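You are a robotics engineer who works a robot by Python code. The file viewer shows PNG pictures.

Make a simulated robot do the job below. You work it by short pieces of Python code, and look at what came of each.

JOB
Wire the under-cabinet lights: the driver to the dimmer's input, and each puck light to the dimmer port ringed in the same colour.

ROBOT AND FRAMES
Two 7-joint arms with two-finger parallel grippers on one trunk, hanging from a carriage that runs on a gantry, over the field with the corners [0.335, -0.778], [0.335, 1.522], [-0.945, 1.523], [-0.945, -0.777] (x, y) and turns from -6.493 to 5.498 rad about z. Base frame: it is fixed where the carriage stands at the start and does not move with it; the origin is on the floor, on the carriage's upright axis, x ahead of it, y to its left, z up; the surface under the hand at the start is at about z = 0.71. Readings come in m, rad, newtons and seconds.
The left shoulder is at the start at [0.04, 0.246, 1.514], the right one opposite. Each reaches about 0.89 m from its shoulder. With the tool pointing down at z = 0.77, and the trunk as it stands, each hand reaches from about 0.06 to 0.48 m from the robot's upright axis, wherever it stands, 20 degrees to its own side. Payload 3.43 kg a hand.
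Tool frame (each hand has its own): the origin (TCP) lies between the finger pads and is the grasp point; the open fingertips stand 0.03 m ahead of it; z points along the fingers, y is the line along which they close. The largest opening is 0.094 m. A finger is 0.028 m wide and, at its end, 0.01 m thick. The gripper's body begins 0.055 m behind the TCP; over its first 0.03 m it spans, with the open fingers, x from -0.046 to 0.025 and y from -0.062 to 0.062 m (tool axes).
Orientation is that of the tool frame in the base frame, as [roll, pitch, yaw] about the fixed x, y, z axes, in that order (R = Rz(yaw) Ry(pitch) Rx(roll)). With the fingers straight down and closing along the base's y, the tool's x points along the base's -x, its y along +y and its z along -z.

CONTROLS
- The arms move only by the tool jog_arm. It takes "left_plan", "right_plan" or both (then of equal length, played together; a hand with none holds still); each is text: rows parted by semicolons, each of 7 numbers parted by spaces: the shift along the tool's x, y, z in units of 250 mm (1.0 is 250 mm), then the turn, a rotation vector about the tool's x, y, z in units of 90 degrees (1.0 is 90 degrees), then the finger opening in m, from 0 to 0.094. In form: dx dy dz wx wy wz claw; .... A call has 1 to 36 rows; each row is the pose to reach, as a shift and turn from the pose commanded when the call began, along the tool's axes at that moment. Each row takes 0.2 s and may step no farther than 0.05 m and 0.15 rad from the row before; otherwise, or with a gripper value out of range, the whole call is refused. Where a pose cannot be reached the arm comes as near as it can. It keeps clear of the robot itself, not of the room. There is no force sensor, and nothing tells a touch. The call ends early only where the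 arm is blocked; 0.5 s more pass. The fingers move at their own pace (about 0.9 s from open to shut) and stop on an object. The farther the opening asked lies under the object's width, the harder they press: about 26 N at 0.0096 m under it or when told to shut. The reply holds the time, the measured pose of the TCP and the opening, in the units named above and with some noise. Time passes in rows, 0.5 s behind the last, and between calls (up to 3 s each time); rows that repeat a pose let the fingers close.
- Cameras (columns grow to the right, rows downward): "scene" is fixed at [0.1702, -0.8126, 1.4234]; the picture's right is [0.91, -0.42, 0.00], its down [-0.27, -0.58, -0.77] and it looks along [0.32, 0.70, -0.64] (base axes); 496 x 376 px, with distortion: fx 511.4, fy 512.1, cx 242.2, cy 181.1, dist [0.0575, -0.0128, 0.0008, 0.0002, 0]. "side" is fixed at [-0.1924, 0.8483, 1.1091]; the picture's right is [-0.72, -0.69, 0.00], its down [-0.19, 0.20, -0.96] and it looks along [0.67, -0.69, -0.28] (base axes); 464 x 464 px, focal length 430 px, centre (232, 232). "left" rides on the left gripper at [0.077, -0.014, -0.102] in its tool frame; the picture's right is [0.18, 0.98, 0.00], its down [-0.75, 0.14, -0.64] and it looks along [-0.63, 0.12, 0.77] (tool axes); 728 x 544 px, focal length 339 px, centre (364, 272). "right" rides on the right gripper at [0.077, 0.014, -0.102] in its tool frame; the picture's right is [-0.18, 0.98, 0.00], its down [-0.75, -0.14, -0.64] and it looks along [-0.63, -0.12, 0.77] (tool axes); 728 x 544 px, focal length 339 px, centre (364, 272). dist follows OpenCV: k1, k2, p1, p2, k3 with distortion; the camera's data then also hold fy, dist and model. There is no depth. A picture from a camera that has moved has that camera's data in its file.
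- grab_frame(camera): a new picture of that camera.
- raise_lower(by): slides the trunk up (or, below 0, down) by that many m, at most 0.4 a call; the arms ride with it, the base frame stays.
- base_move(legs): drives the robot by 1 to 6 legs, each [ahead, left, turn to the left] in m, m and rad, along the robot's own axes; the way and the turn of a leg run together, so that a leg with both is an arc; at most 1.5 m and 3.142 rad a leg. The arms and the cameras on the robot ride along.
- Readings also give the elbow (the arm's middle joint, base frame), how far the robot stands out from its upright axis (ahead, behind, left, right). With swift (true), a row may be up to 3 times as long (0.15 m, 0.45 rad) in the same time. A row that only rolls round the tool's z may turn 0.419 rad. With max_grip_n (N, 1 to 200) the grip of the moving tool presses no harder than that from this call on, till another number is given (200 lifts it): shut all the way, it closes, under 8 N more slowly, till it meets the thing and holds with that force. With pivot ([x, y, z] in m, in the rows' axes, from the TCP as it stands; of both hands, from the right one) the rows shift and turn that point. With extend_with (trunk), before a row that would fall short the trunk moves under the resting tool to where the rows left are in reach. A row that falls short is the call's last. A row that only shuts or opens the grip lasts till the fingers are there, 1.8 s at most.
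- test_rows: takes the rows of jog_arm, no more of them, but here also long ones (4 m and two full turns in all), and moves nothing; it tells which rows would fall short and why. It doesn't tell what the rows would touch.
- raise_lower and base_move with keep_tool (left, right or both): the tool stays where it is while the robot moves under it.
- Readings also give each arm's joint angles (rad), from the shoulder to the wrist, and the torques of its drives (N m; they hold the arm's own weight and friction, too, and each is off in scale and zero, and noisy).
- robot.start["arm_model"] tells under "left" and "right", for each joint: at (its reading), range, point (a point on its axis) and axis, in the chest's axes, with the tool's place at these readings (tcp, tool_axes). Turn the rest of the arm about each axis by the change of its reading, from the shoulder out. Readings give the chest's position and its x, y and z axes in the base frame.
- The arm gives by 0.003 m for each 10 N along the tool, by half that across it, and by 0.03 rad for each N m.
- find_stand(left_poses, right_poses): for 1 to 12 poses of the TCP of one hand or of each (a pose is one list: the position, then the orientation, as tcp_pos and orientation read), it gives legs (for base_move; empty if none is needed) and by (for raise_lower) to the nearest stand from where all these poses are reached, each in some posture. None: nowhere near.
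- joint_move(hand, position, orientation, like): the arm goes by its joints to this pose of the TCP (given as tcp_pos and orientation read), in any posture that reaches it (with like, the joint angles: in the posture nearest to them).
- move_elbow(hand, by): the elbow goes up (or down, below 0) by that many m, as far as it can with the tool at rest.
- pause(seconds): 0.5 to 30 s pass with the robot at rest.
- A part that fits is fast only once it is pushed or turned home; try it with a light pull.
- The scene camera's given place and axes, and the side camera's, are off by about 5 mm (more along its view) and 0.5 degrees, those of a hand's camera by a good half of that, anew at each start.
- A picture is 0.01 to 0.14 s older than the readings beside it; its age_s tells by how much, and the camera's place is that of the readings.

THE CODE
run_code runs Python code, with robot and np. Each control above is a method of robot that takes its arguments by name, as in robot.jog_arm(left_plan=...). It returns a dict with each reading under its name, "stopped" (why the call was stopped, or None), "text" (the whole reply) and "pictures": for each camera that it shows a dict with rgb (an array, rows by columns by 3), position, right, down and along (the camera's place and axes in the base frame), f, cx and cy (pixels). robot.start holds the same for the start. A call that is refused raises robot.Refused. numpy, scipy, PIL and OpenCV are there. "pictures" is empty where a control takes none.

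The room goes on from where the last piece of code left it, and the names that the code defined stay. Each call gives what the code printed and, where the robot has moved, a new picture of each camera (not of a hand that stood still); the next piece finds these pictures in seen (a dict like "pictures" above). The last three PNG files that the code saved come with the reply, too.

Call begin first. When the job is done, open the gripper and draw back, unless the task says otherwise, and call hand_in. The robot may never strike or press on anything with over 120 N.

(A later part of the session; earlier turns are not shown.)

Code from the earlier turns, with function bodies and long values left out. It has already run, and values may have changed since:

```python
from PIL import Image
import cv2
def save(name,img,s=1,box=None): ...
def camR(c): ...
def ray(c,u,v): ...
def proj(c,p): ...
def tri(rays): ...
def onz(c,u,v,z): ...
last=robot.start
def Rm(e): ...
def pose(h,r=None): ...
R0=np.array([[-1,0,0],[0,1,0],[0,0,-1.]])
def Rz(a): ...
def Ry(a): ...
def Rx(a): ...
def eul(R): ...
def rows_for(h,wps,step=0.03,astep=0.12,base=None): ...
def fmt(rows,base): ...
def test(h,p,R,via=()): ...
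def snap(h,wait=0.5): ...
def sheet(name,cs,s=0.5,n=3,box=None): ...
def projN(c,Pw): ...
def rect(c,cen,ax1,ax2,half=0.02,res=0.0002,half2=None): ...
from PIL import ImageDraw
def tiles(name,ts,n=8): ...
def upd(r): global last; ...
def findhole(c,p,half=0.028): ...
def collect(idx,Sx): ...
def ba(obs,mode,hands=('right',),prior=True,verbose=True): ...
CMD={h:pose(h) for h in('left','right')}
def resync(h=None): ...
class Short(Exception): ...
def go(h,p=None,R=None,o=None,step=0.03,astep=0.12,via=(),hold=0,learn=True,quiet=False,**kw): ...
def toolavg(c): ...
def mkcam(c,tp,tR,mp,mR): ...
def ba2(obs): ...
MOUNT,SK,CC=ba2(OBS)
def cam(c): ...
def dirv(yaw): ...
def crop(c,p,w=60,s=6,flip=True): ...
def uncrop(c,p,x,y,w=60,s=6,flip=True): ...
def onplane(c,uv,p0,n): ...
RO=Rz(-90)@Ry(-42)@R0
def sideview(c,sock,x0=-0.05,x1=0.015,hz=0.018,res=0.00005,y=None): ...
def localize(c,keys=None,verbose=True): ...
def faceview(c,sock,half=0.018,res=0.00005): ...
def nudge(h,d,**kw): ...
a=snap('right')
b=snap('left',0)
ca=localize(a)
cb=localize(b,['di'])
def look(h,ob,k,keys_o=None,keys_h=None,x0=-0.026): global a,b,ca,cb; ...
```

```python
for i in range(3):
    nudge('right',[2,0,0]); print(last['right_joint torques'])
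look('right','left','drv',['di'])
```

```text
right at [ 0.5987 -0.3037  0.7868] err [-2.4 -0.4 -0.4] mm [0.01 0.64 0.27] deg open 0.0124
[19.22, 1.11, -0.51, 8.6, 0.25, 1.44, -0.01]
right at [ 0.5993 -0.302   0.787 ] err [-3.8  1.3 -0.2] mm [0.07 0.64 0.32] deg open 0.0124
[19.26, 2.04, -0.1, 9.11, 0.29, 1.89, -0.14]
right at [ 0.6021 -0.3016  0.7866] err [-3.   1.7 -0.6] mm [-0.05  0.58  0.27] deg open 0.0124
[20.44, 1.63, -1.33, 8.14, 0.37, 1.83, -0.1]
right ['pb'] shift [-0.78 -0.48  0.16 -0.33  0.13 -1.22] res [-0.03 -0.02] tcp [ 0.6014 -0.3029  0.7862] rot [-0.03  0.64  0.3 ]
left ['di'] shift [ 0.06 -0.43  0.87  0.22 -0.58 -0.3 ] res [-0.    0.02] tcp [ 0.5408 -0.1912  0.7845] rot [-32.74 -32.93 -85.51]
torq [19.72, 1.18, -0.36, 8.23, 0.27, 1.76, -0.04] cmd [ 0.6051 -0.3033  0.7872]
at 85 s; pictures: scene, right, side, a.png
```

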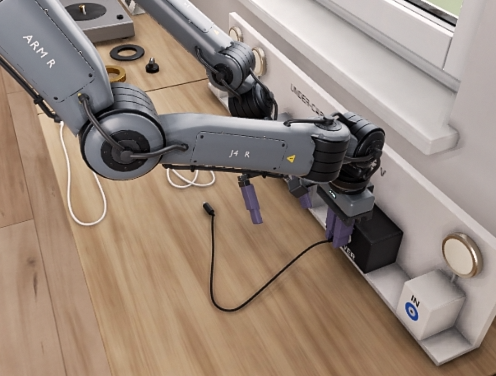

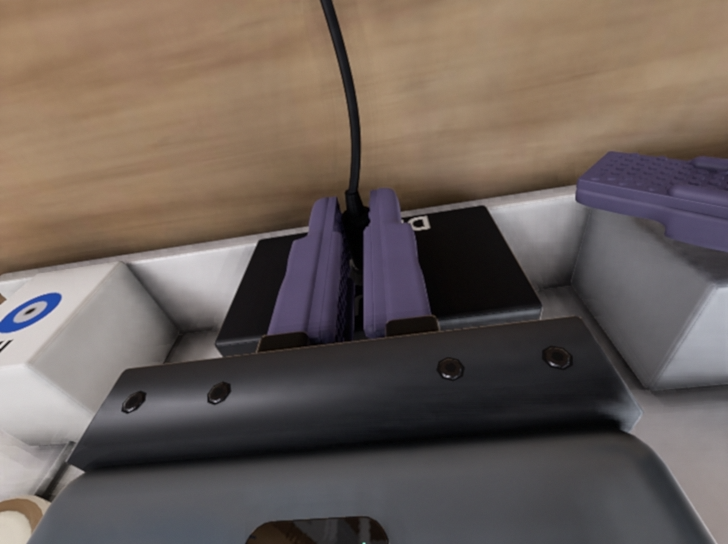

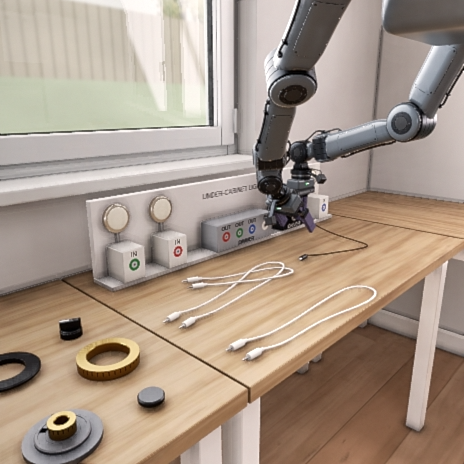

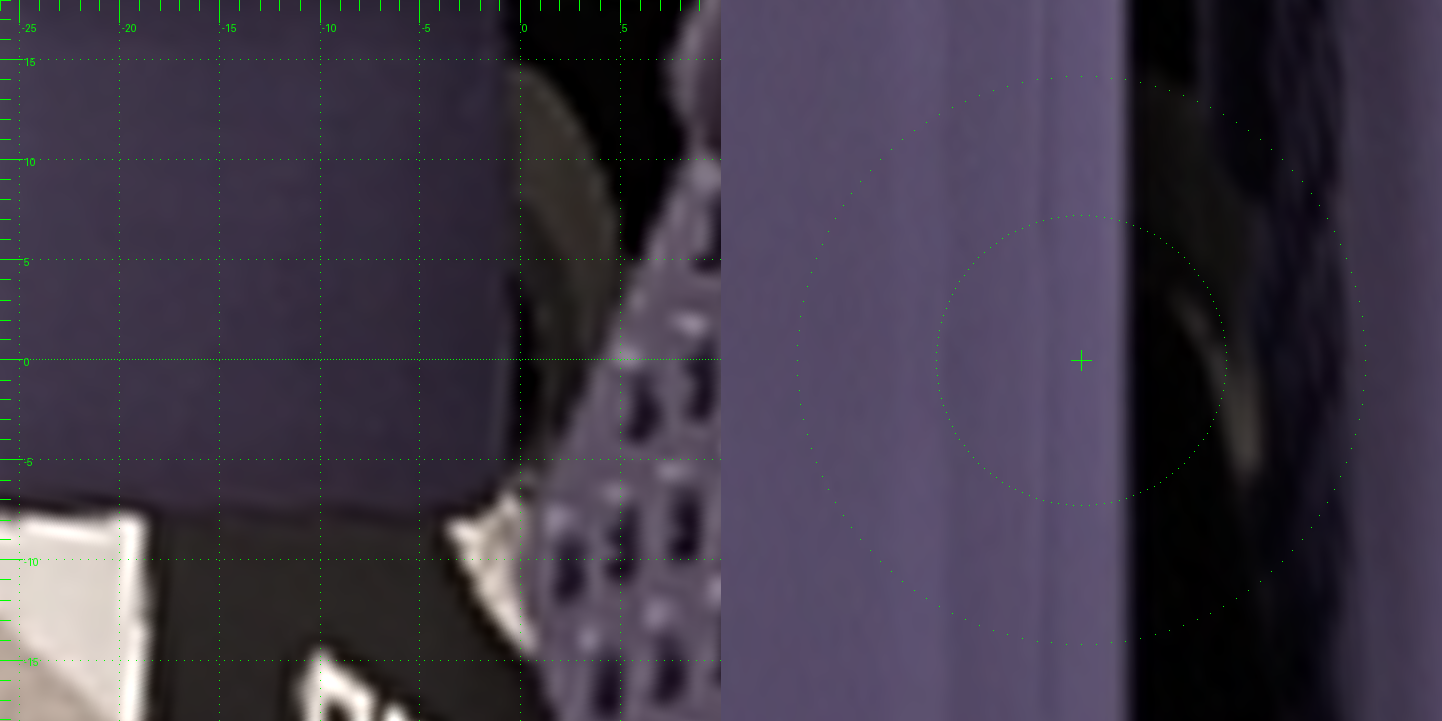

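```python
for i in range(3):
    nudge('right',[1.5,0,0]); print(last['right_joint torques'],last['chest position'])
    if last['right_joint torques'][5]>3.6: break
look('right','left','drv',['di'])
```

```text
right at [ 0.6029 -0.303   0.7877] err [-3.7  0.3  0.5] mm [0.01 0.58 0.27] deg open 0.0124
[20.5, 2.89, -1.28, 8.5, 0.39, 1.83, -0.08] [0.0785, 0.0013, 1.3838]
right at [ 0.603  -0.303   0.7877] err [-5.1  0.3  0.5] mm [0.07 0.7  0.21] deg open 0.0124
[20.93, 2.63, -0.27, 8.76, 0.38, 2.14, -0.09] [0.0781, 0.0012, 1.3839]
right at [ 0.6031 -0.303   0.7878] err [-6.5  0.3  0.6] mm [0.07 0.81 0.21] deg open 0.0124
[21.73, 1.32, -0.89, 9.6, 0.45, 2.59, -0.08] [0.0781, -0.0008, 1.3848]
right ['pb'] shift [-0.06  0.34 -0.57  0.9   0.09 -0.04] res [ 0.01 -0.02] tcp [ 0.6032 -0.3026  0.7868] rot [0.09 0.91 0.29]
left ['di'] shift [-0.19 -0.41  0.35  0.04 -0.2  -0.21] res [-0.01  0.01] tcp [ 0.5393 -0.191   0.7843] rot [-32.78 -32.84 -85.48]
torq [21.3, 1.15, -0.36, 9.11, 0.41, 2.73, -0.08] cmd [ 0.6096 -0.3033  0.7872]
at 87 s; pictures: scene, side, a.png
```

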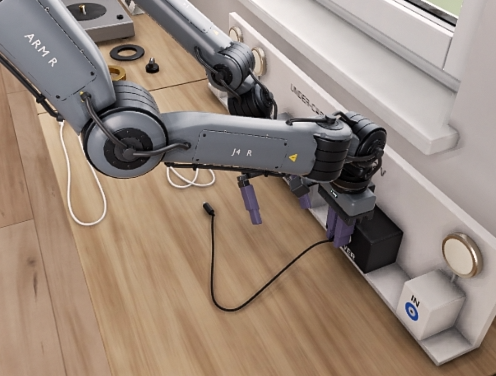

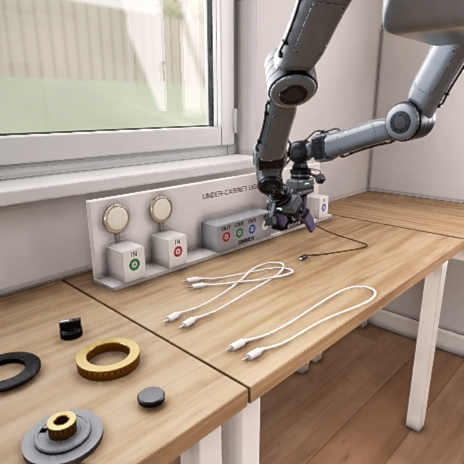

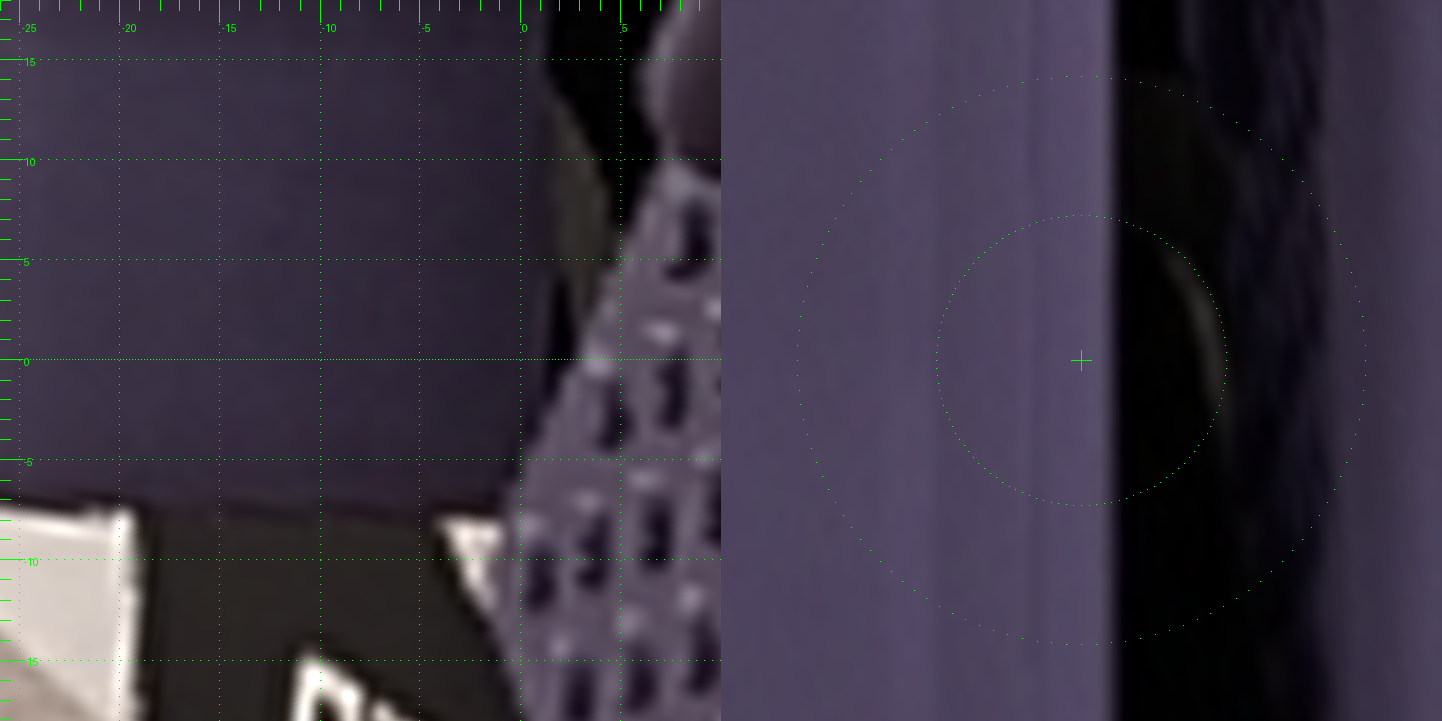

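```python
def st(h): print('    cmd x %.4f  tq'%CMD[h][0][0],last[h+'_joint torques'][4:6])
nudge('right',[2.5,0,0]); st('right')
nudge('right',[-8.5,0,0],step=0.003); st('right')
nudge('right',[-2.2,0,0]); st('right')
upd(robot.pause(seconds=1)); print(last['right_tcp_pos']); st('right')
nudge('right',[2.4,0,0]); st('right')
```

```text
right at [ 0.6033 -0.3029  0.7876] err [-8.8  0.4  0.4] mm [0.01 1.04 0.27] deg open 0.0125
    cmd x 0.6121  tq [0.6, 3.38]
right at [ 0.6031 -0.3029  0.7873] err [-0.5  0.4  0.1] mm [0.19 0.47 0.15] deg open 0.0124
    cmd x 0.6036  tq [0.08, 0.56]
right at [ 0.6028 -0.3029  0.7872] err [1.4 0.4 0. ] mm [-0.05  0.01  0.21] deg open 0.0124
    cmd x 0.6014  tq [-0.26, -0.97]
[0.6028, -0.3028, 0.7872]
    cmd x 0.6014  tq [-0.27, -0.99]
right at [ 0.6028 -0.3029  0.7872] err [-1.   0.4  0. ] mm [-0.05  0.01  0.21] deg open 0.0124
    cmd x 0.6038  tq [-0.11, -0.4]
at 90 s; pictures: scene, left, side
```

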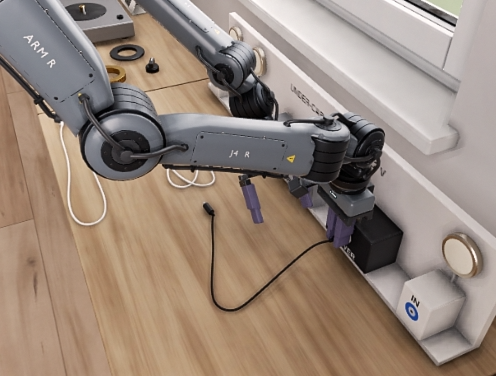

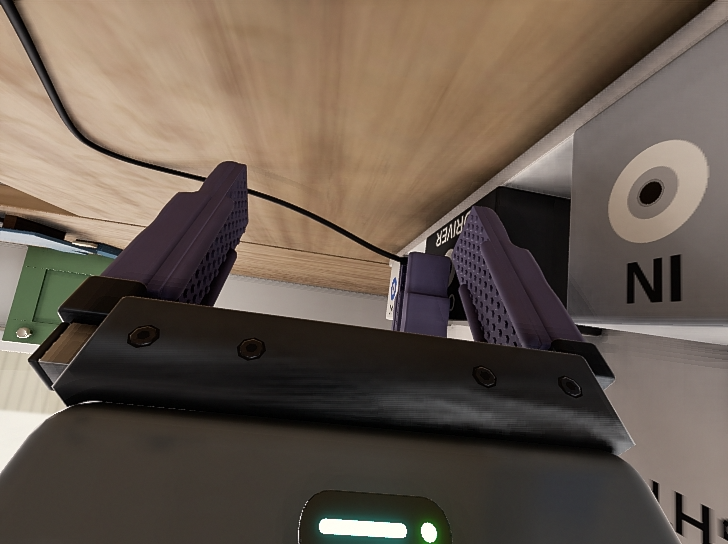

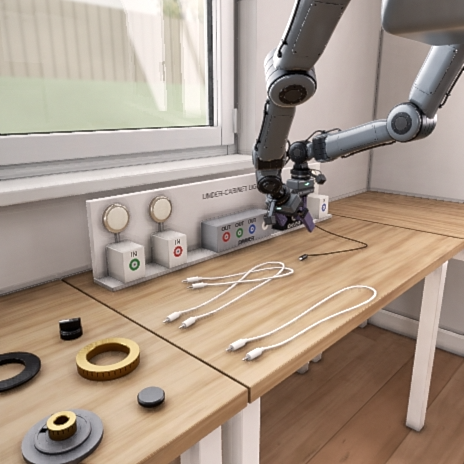

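```python
nudge('right',[1.5,0,0]); st('right')
go('right',o=0.034,hold=4)
go('right',CMD['right'][0]+[-0.012,0,0.05],step=0.012)
look('right','left','drv',['di'],x0=-0.03)
tiles('b.png',[('',sideview(cb,SK['drv'],-0.05,0.01))],1)
```

```text
right at [ 0.6029 -0.3029  0.7873] err [-2.4  0.4  0.1] mm [0.02 0.24 0.21] deg open 0.0124
    cmd x 0.6053  tq [0.17, 0.65]
right at [ 0.6052 -0.3024  0.7857] err [-0.1  0.9 -1.5] mm [0.02 0.24 0.21] deg open 0.0342
right at [ 0.5923 -0.3025  0.8364] err [-1.   0.8 -0.8] mm [0.02 0.24 0.21] deg open 0.0342
right ['pb'] shift [-0.   -0.04  0.04 -0.09 -0.01 -0.01] res [-0.  0.] tcp [ 0.593  -0.3024  0.8363] rot [0.02 0.3  0.3 ]
left ['di'] shift [-0.17 -0.62  0.75  0.14 -0.45 -0.34] res [-0.01  0.02] tcp [ 0.5426 -0.1907  0.7853] rot [-32.62 -32.81 -85.54]
torq [15.41, 1.35, -0.95, 6.89, 0.06, 0.01, -0.06] cmd [ 0.5931 -0.3031  0.837 ]
at 94 s; pictures: scene, right, side, a.png, b.png
```

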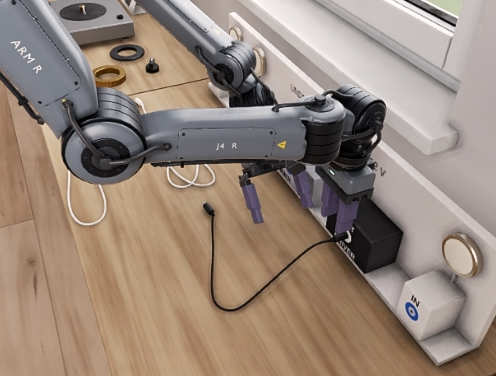

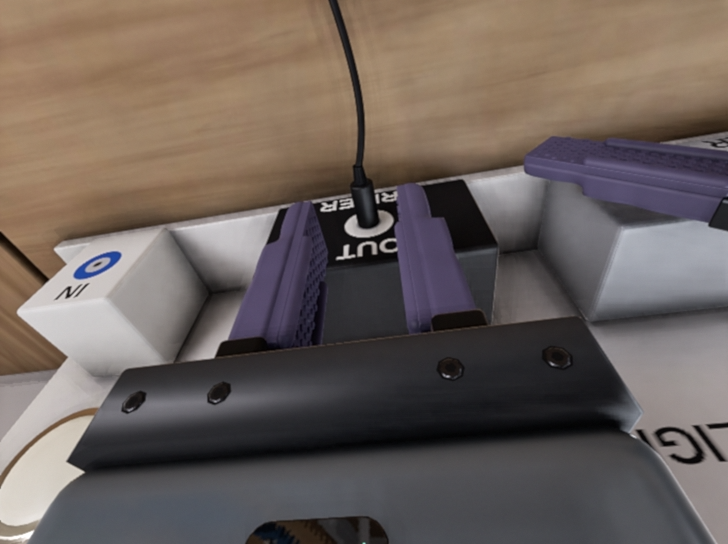

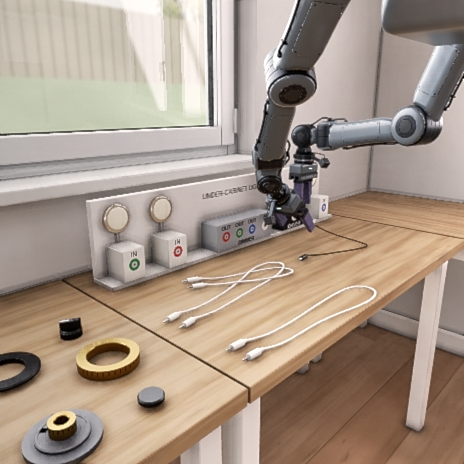

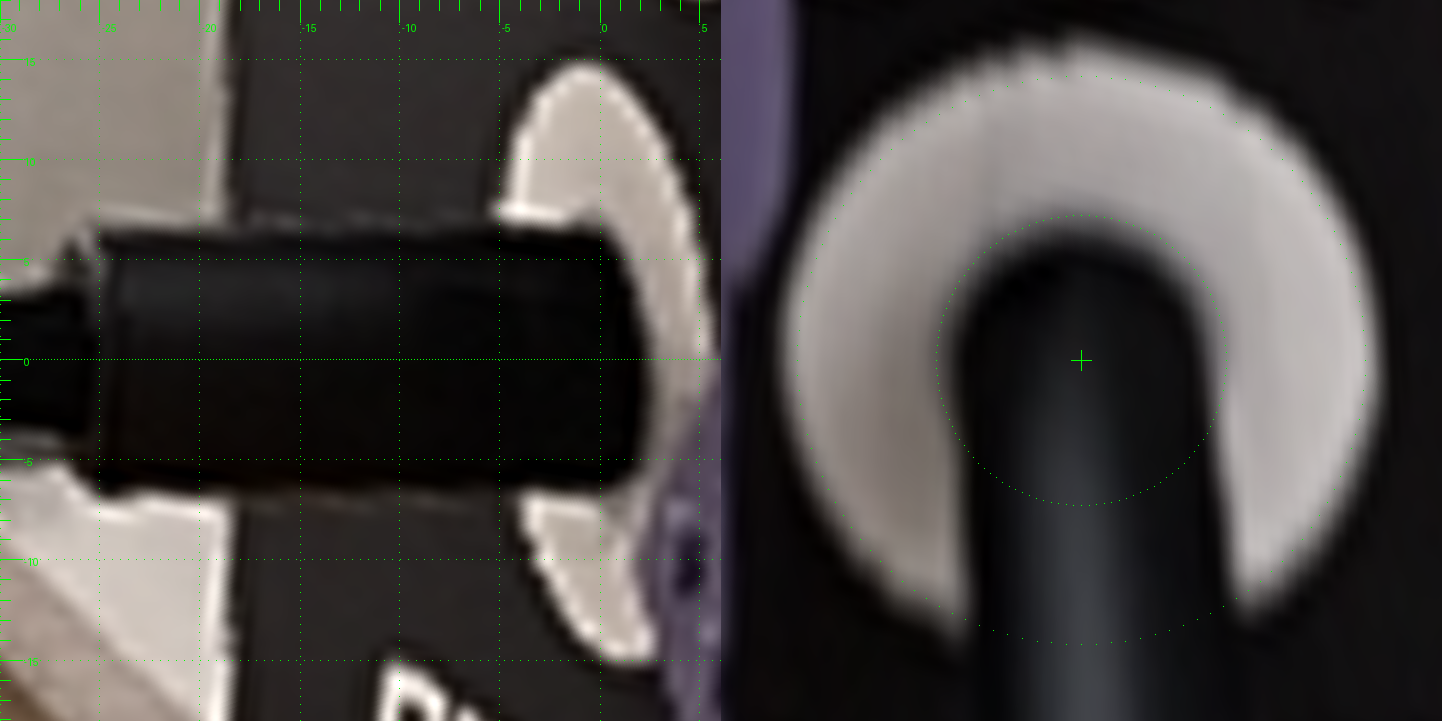

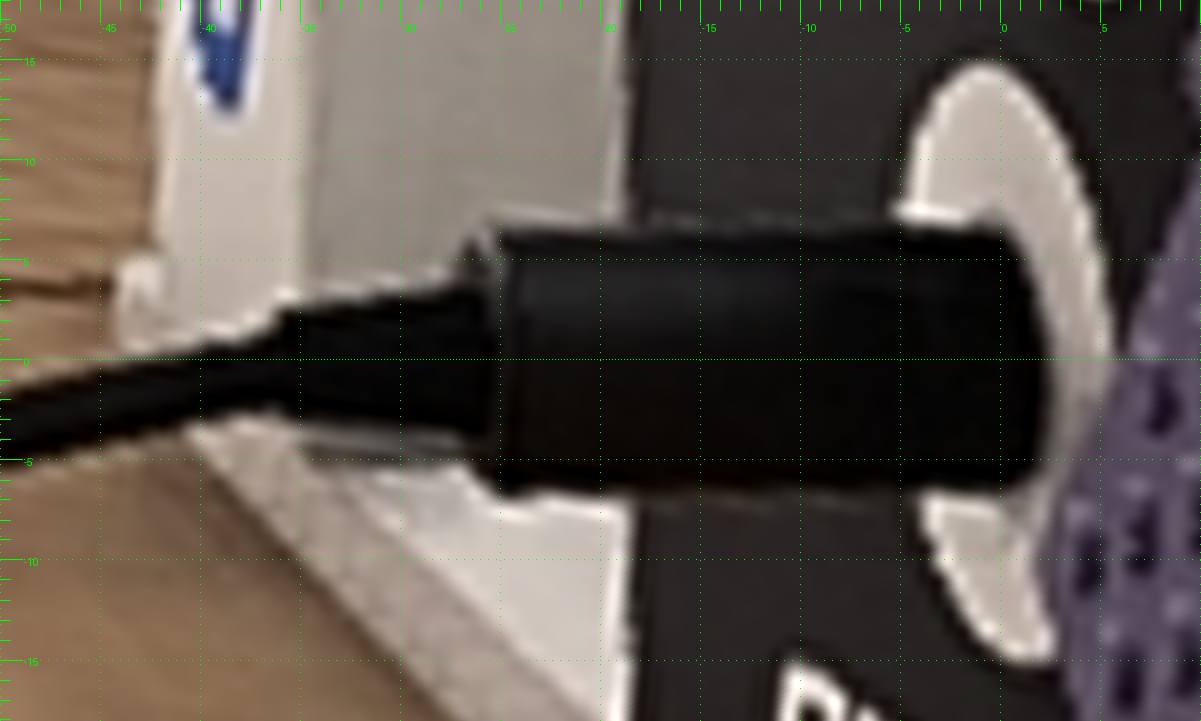

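```python
ZA=0.7175
def fitplug(c,guess,yaw0,dark,half=0.03,z=None,show=True):
    z=ZA if z is None else z
    res=0.0001; cen=np.array([guess[0],guess[1],z]); e1=dirv(yaw0); e2=-dirv(yaw0+90)
    im=rect(c,cen,e1,e2,half,res); f=im.astype(float)
    if dark: m=(f[...,0]-f[...,2]<14)&(f.max(2)<135)&(f[...,2]-f[...,1]<14)
    else: m=(f[...,2]/(f[...,0]+1)>0.8)&(f.min(2)>120)&(f[...,2]-f[...,1]<14)
    m=cv2.morphologyEx(m.astype(np.uint8),cv2.MORPH_CLOSE,np.ones((9,9),np.uint8))
    m=cv2.morphologyEx(m,cv2.MORPH_OPEN,cv2.getStructuringElement(cv2.MORPH_ELLIPSE,(91,91)))
    n,lab,stt,cs=cv2.connectedComponentsWithStats(m)
    j=1+np.argmin(np.linalg.norm(cs[1:]-half/res,axis=1)); ys,xs=np.nonzero(lab==j)
    mu=np.array([xs.mean(),ys.mean()]); w,v=np.linalg.eigh(np.cov(xs,ys)); d=v[:,1]*np.sign(v[0,1])
    # refine direction from the straight flanks
    t=(xs-mu[0])*d[0]+(ys-mu[1])*d[1]; s=-(xs-mu[0])*d[1]+(ys-mu[1])*d[0]
    L=t.max()-t.min(); tt=np.arange(-L/2+50,L/2-50,4); ss=[s[abs(t-x)<2].mean() for x in tt]
    ang=np.arctan2(d[1],d[0])+np.arctan(np.polyfit(tt,ss,1)[0])
    p=cen+(mu[0]*res-half)*e1+(mu[1]*res-half)*e2; yaw=yaw0-np.degrees(ang)
    I=Image.fromarray(im);D=ImageDraw.Draw(I); d=np.array([np.cos(ang),np.sin(ang)]);nn=np.array([-d[1],d[0]])
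    D.polygon([tuple(mu+a_*d*130+b_*nn*65) for a_,b_ in((1,1),(1,-1),(-1,-1),(-1,1))],outline=(0,255,0)); D.line([tuple(mu-d*280),tuple(mu+d*280)],fill=(255,0,0))
    print('plug',p,'yaw %.1f L %.1f W %.1f'%(yaw,L*0.1,(s.max()-s.min())*0.1))
    return p,yaw,np.array(I)
go('left',[0.50,0.10,0.82],RO,step=0.025)
go('right',[0.435,-0.075,0.81],Rz(94)@R0,via=[([0.55,-0.25,0.85],Rz(20)@R0)])
a=snap('right')
p,yw,im=fitplug(cam(a),[0.435,-0.087],94,True)
tiles('a.png',[('',im)],1)
```

```text
left at [0.5001 0.0989 0.82  ] err [ 0.1 -1.1  0. ] mm [-0.06 -0.07  0.02] deg open 0.0938
right at [ 0.4344 -0.0737  0.8098] err [-0.6  1.3 -0.2] mm [-0.15 -0.33  0.23] deg open 0.0342
plug [ 0.4365 -0.0888  0.7175] yaw 95.5 L 31.4 W 12.8
at 101 s; pictures: scene, right, left, side, a.png
```

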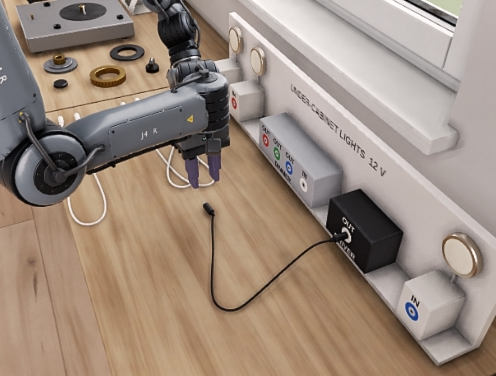

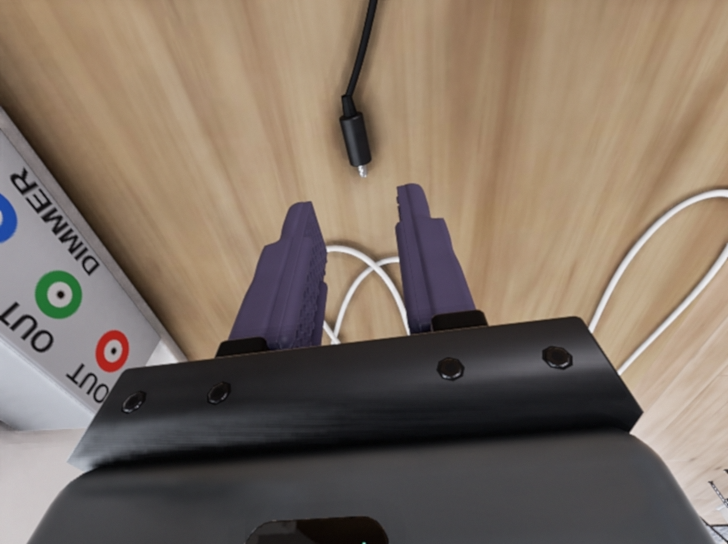

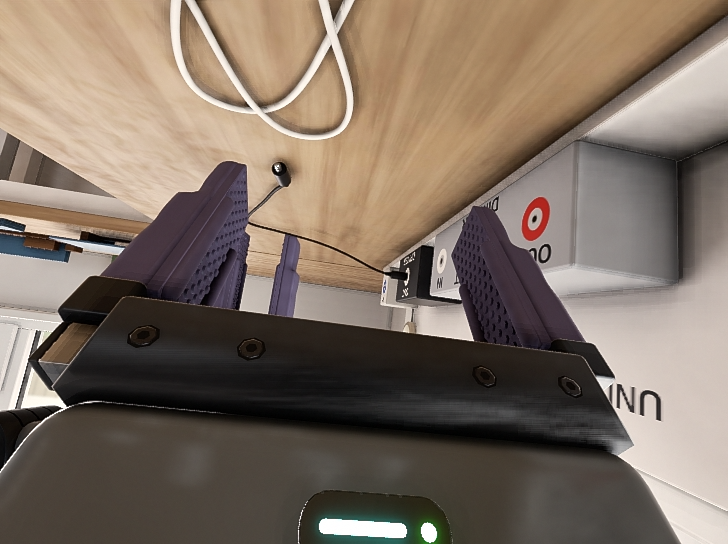

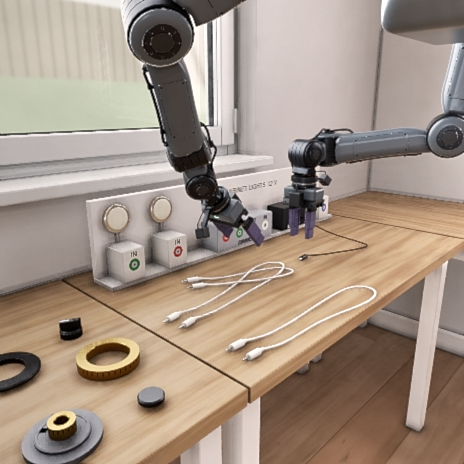

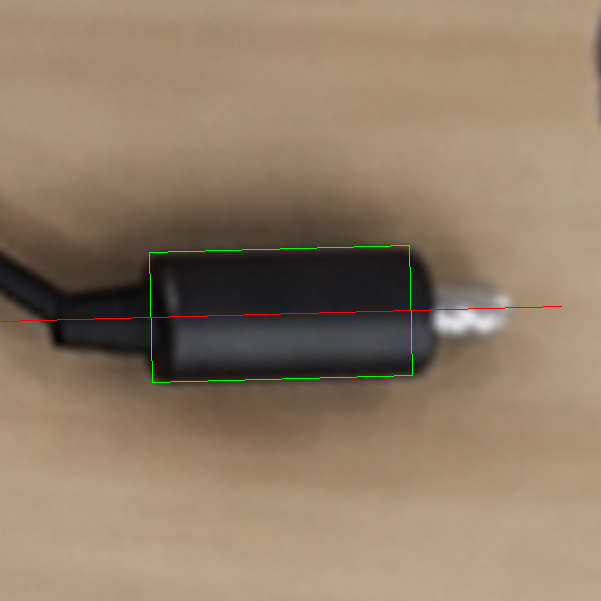

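```python
def descend(h,p,yw,back=0.006,dark=True,zg=0.7415):
    global a
    gp=p-dirv(yw)*back
    go(h,[gp[0],gp[1],0.768],Rz(yw)@R0,step=0.02)
    a=snap(h); c=cam(a)
    p2,yw2,im=fitplug(c,p,yw,dark)
    # plug relative to the tool, re-expressed about the commanded pose
    rel=c['eR'].T@(p2-c['ep']); p3=CMD[h][0]+CMD[h][1]@rel
    pm=(p+p2+p3)/3; ywm=(yw+2*yw2)/3; gp=pm-dirv(ywm)*back
    go(h,[gp[0],gp[1],zg],Rz(ywm)@R0,step=0.007,learn=False)
    a=snap(h)
    tiles('a.png',[('',im),('',crop(a,pm,50,6))],2)
    return pm,ywm
pm,ywm=descend('right',p,yw)
```

```text
right at [ 0.4378 -0.0947  0.7683] err [0.7 0.  0.3] mm [ 0.33  0.12 -0.16] deg open 0.0342
plug [ 0.4367 -0.0897  0.7175] yaw 95.2 L 34.1 W 12.9
right at [ 0.4375 -0.0952  0.7411] err [ 0.3  0.2 -0.4] mm [0.33 0.12 0.  ] deg open 0.0342
at 104 s; pictures: scene, right, side, a.png
```

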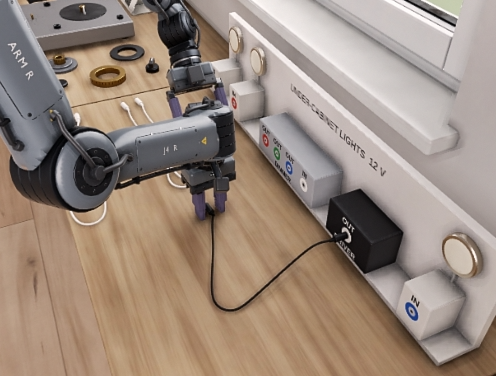

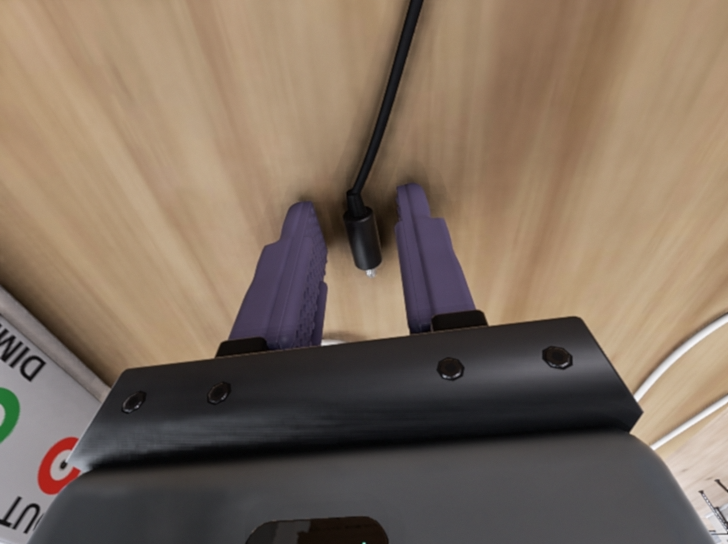

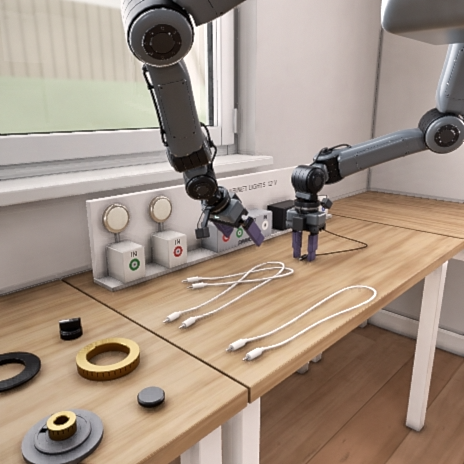

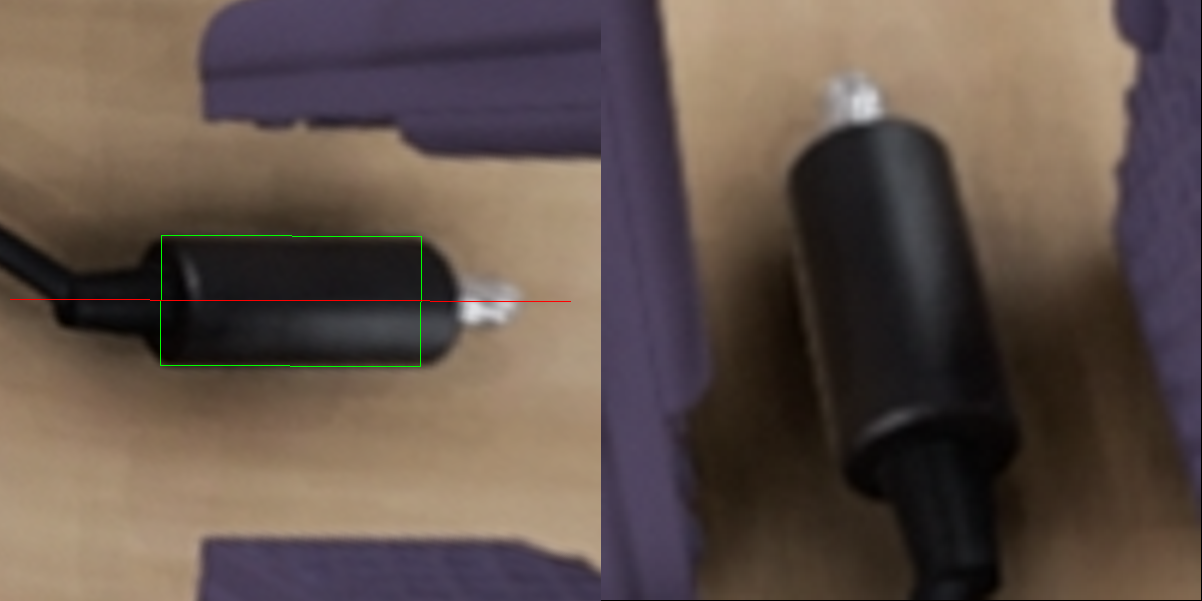

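```python
def grip(h,lift=0.05):
    go(h,o=0.0,hold=5,learn=False)
    go(h,CMD[h][0]+[0,0,lift],step=0.012,learn=False)
grip('right')
go('right',[0.565,-0.149,0.787],R0,via=[([0.49,-0.11,0.795],Rz(50)@R0)],step=0.02,astep=0.1)
go('left',[0.547,-0.037,0.785],Rz(-88)@Ry(-42)@R0,step=0.02)
nudge('right',[19,0,0],step=0.007)
look('right','left','di',['db','dg','di'])
```

```text
right at [ 0.4375 -0.0951  0.7414] err [ 0.3  0.3 -0.1] mm [-0.13  0.19 -0.11] deg open 0.0123
right at [ 0.4372 -0.0951  0.7915] err [-0.   0.3 -0. ] mm [-0.12  0.08 -0.11] deg open 0.0123
right at [ 0.565  -0.1488  0.7855] err [ 0.   0.2 -1.5] mm [-0.09 -0.17  0.09] deg open 0.0123
left at [ 0.5468 -0.0376  0.7855] err [-0.2 -0.6  0.5] mm [-0.12  0.15 -0.06] deg open 0.0938
right at [ 0.5855 -0.1492  0.7878] err [ 1.5 -0.2  1.1] mm [-0.07 -0.14  0.19] deg open 0.0123
right ['db'] shift [-0.48  0.06 -0.43 -0.2   0.22  0.26] res [-0.   -0.03] tcp [ 0.5844 -0.149   0.7864] rot [-0.19 -0.16  0.21]
left ['dg', 'di'] shift [-0.28  0.21 -0.91  0.93  0.61 -0.5 ] res [ 0.01  0.   -0.03 -0.06] tcp [ 0.5459 -0.0369  0.7849] rot [-32.27 -33.18 -83.65]
torq [14.71, -3.59, -0.89, 7.47, -0.02, -0.09, -0.11] cmd [ 0.584  -0.149   0.7867]
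at 115 s; pictures: scene, right, left, side, a.png
```

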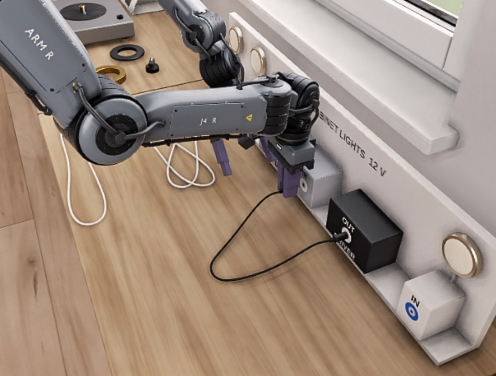

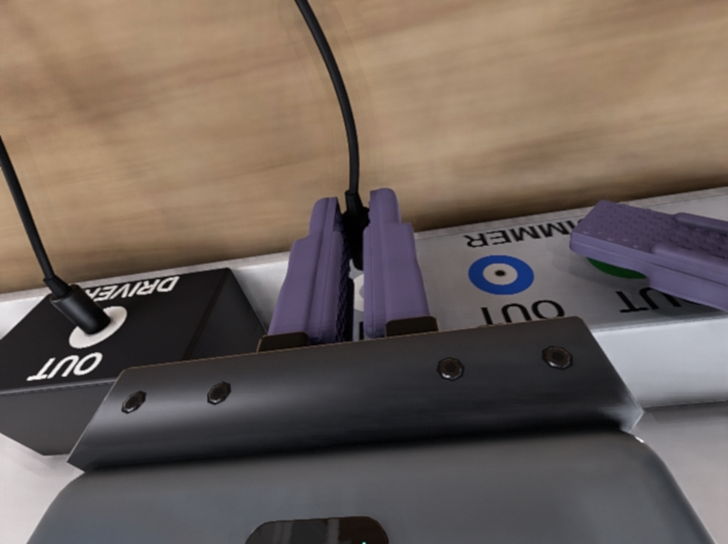

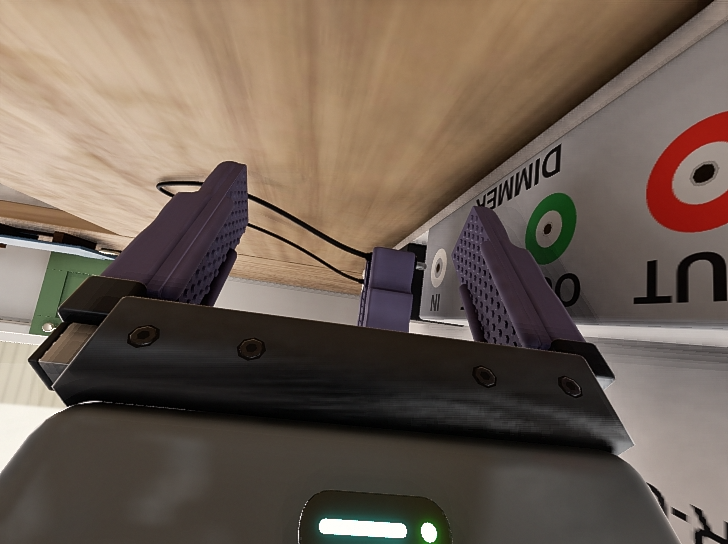

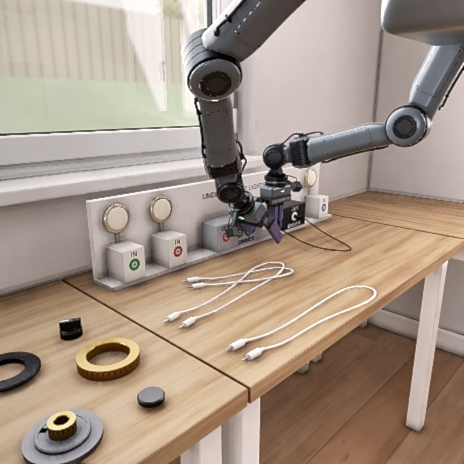

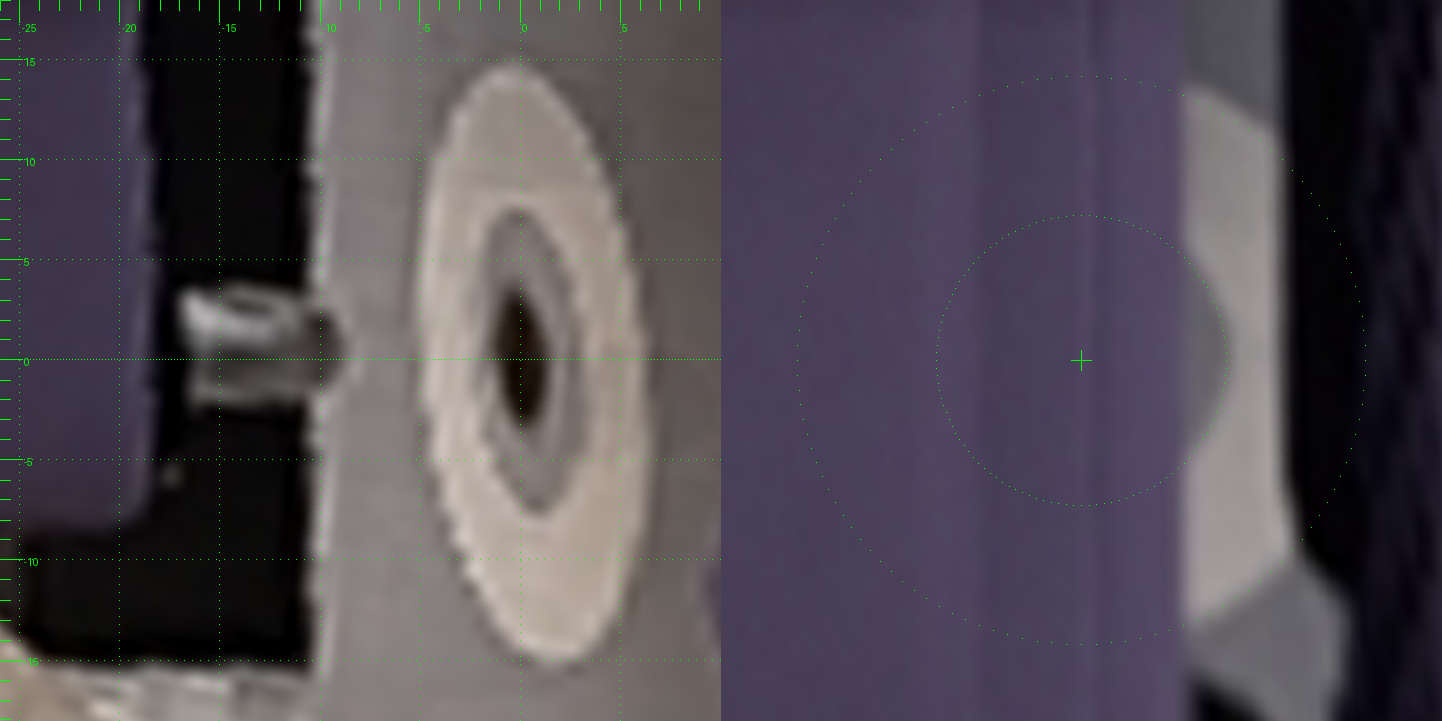

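```python
nudge('right',[7,0.2,-0.3],step=0.003)
look('right','left','di',['dg'],['db'])
```

```text
right at [ 0.5899 -0.1479  0.7866] err [-1.1  0.9  0.2] mm [-0.07 -0.14  0.19] deg open 0.0123
right ['db'] shift [ 0.25 -0.74 -0.05 -0.17 -0.04 -0.3 ] res [-0.03  0.01] tcp [ 0.5913 -0.149   0.7861] rot [-0.19 -0.17  0.16]
left ['dg'] shift [-0.24  0.16 -0.88  0.    0.58  0.11] res [-0.   -0.03] tcp [ 0.546  -0.0369  0.7849] rot [-32.3  -33.23 -83.61]
torq [15.64, -3.57, -0.65, 7.28, 0.05, -0.05, -0.1] cmd [ 0.591  -0.1488  0.7864]
at 116 s; pictures: scene, right, side, a.png
```

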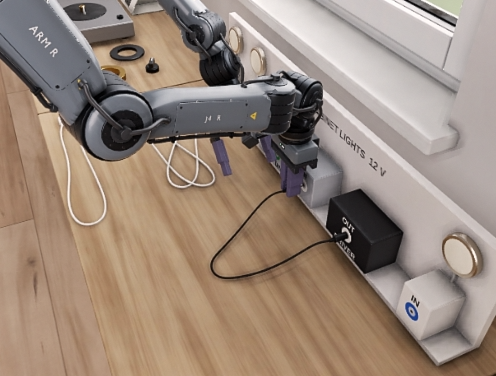

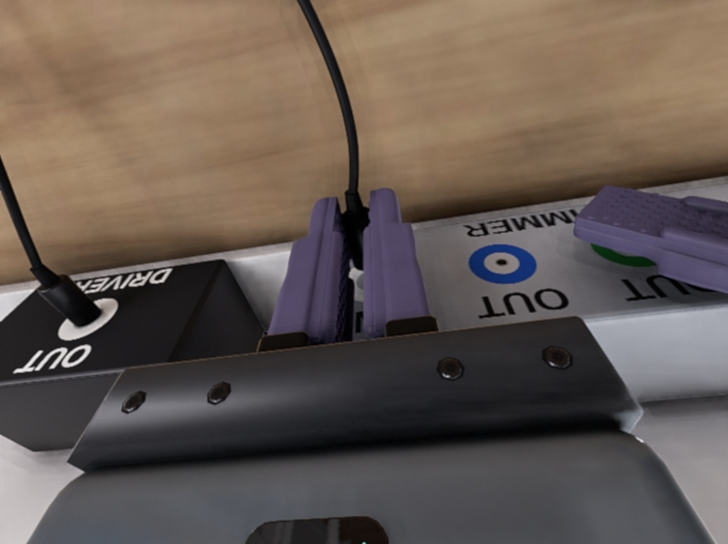

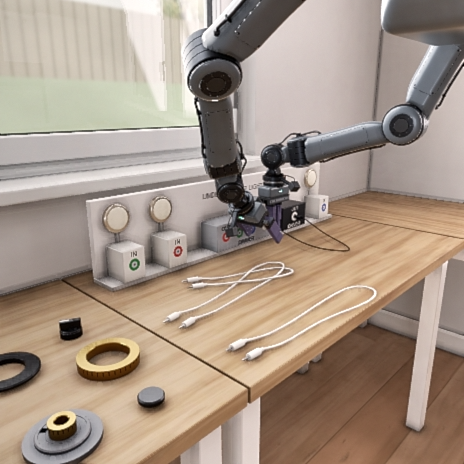

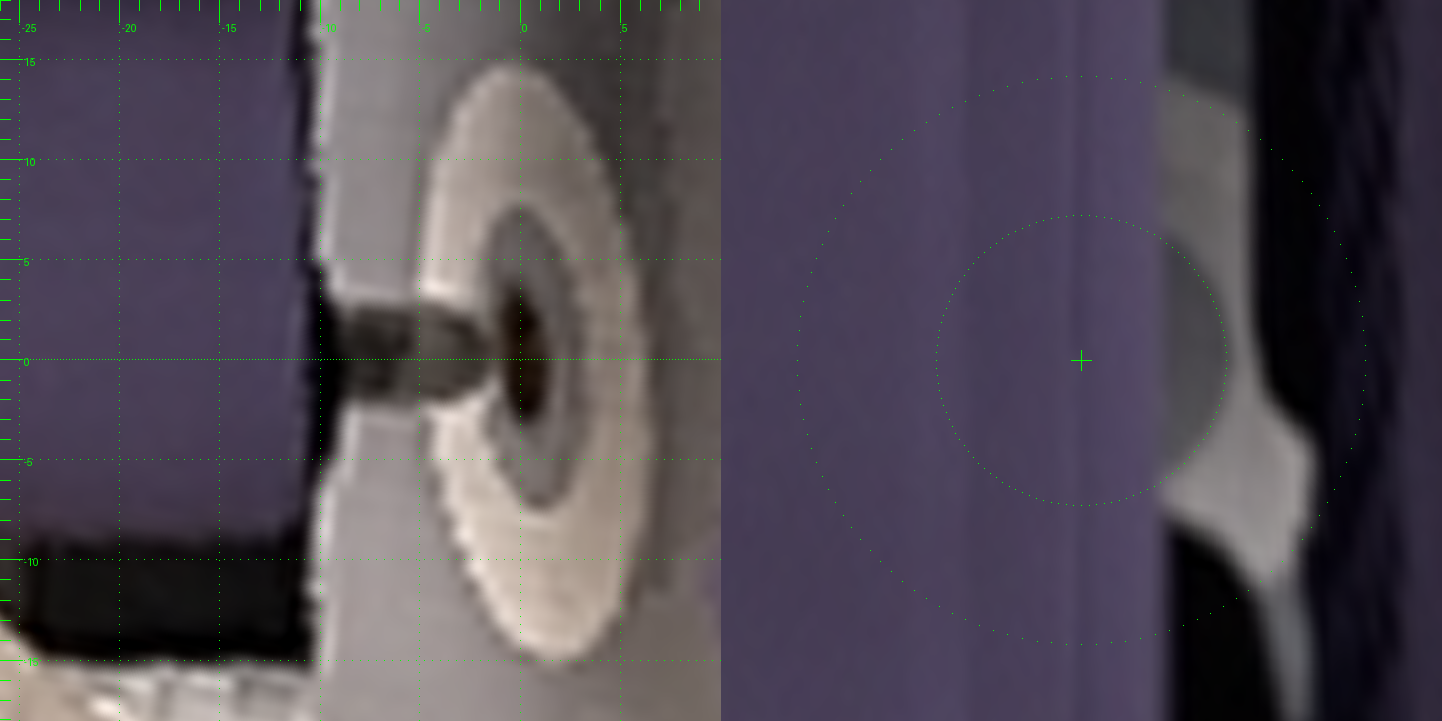

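```python
def push(h,xmax,lag=0.008,tq=3.2,step=2.5):
    while CMD[h][0][0]<xmax:
        nudge(h,[step,0,0],quiet=True); p=pose(h)[0]; t=last[h+'_joint torques']
        print('cmd %.4f meas'%CMD[h][0][0],p,'tq',t[4:7],'open',last[h+'_opening'])
        if CMD[h][0][0]-p[0]>lag or np.hypot(t[4],t[5])>tq: break
push('right',0.612)
look('right','left','di',['dg'],['db'])
```

```text
cmd 0.5935 meas [ 0.594  -0.1489  0.7872] tq [-0.09, 0.12, -0.13] open 0.0123
cmd 0.5960 meas [ 0.5949 -0.148   0.7856] tq [0.06, 0.21, -0.22] open 0.0123
cmd 0.5985 meas [ 0.5955 -0.1487  0.7872] tq [0.26, 0.98, -0.08] open 0.0123
cmd 0.6010 meas [ 0.5971 -0.1484  0.7865] tq [0.38, 1.2, -0.16] open 0.0123
cmd 0.6035 meas [ 0.5988 -0.1481  0.7872] tq [0.6, 1.99, -0.07] open 0.0123
cmd 0.6060 meas [ 0.6029 -0.1486  0.7872] tq [0.45, 1.7, -0.08] open 0.0123
cmd 0.6085 meas [ 0.6032 -0.1474  0.7879] tq [0.57, 2.18, -0.11] open 0.0123
cmd 0.6110 meas [ 0.6034 -0.1473  0.788 ] tq [0.68, 3.05, -0.08] open 0.0123
cmd 0.6135 meas [ 0.6036 -0.1473  0.7879] tq [0.79, 3.65, -0.15] open 0.0123
right ['db'] shift [-0.21 -1.02 -0.52 -0.46  0.12 -0.04] res [-0.04 -0.01] tcp [ 0.6034 -0.1486  0.7863] rot [-0.38  1.05  0.22]
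left ['dg'] shift [-0.3  -0.46  0.58 -0.06 -0.33 -0.29] res [-0.01  0.02] tcp [ 0.5418 -0.037   0.7835] rot [-32.39 -33.18 -83.65]
torq [24.23, -2.99, 0.36, 10.34, 1.05, 4.1, -0.11] cmd [ 0.6135 -0.1488  0.7864]
at 121 s; pictures: scene, right, left, side, a.png
```

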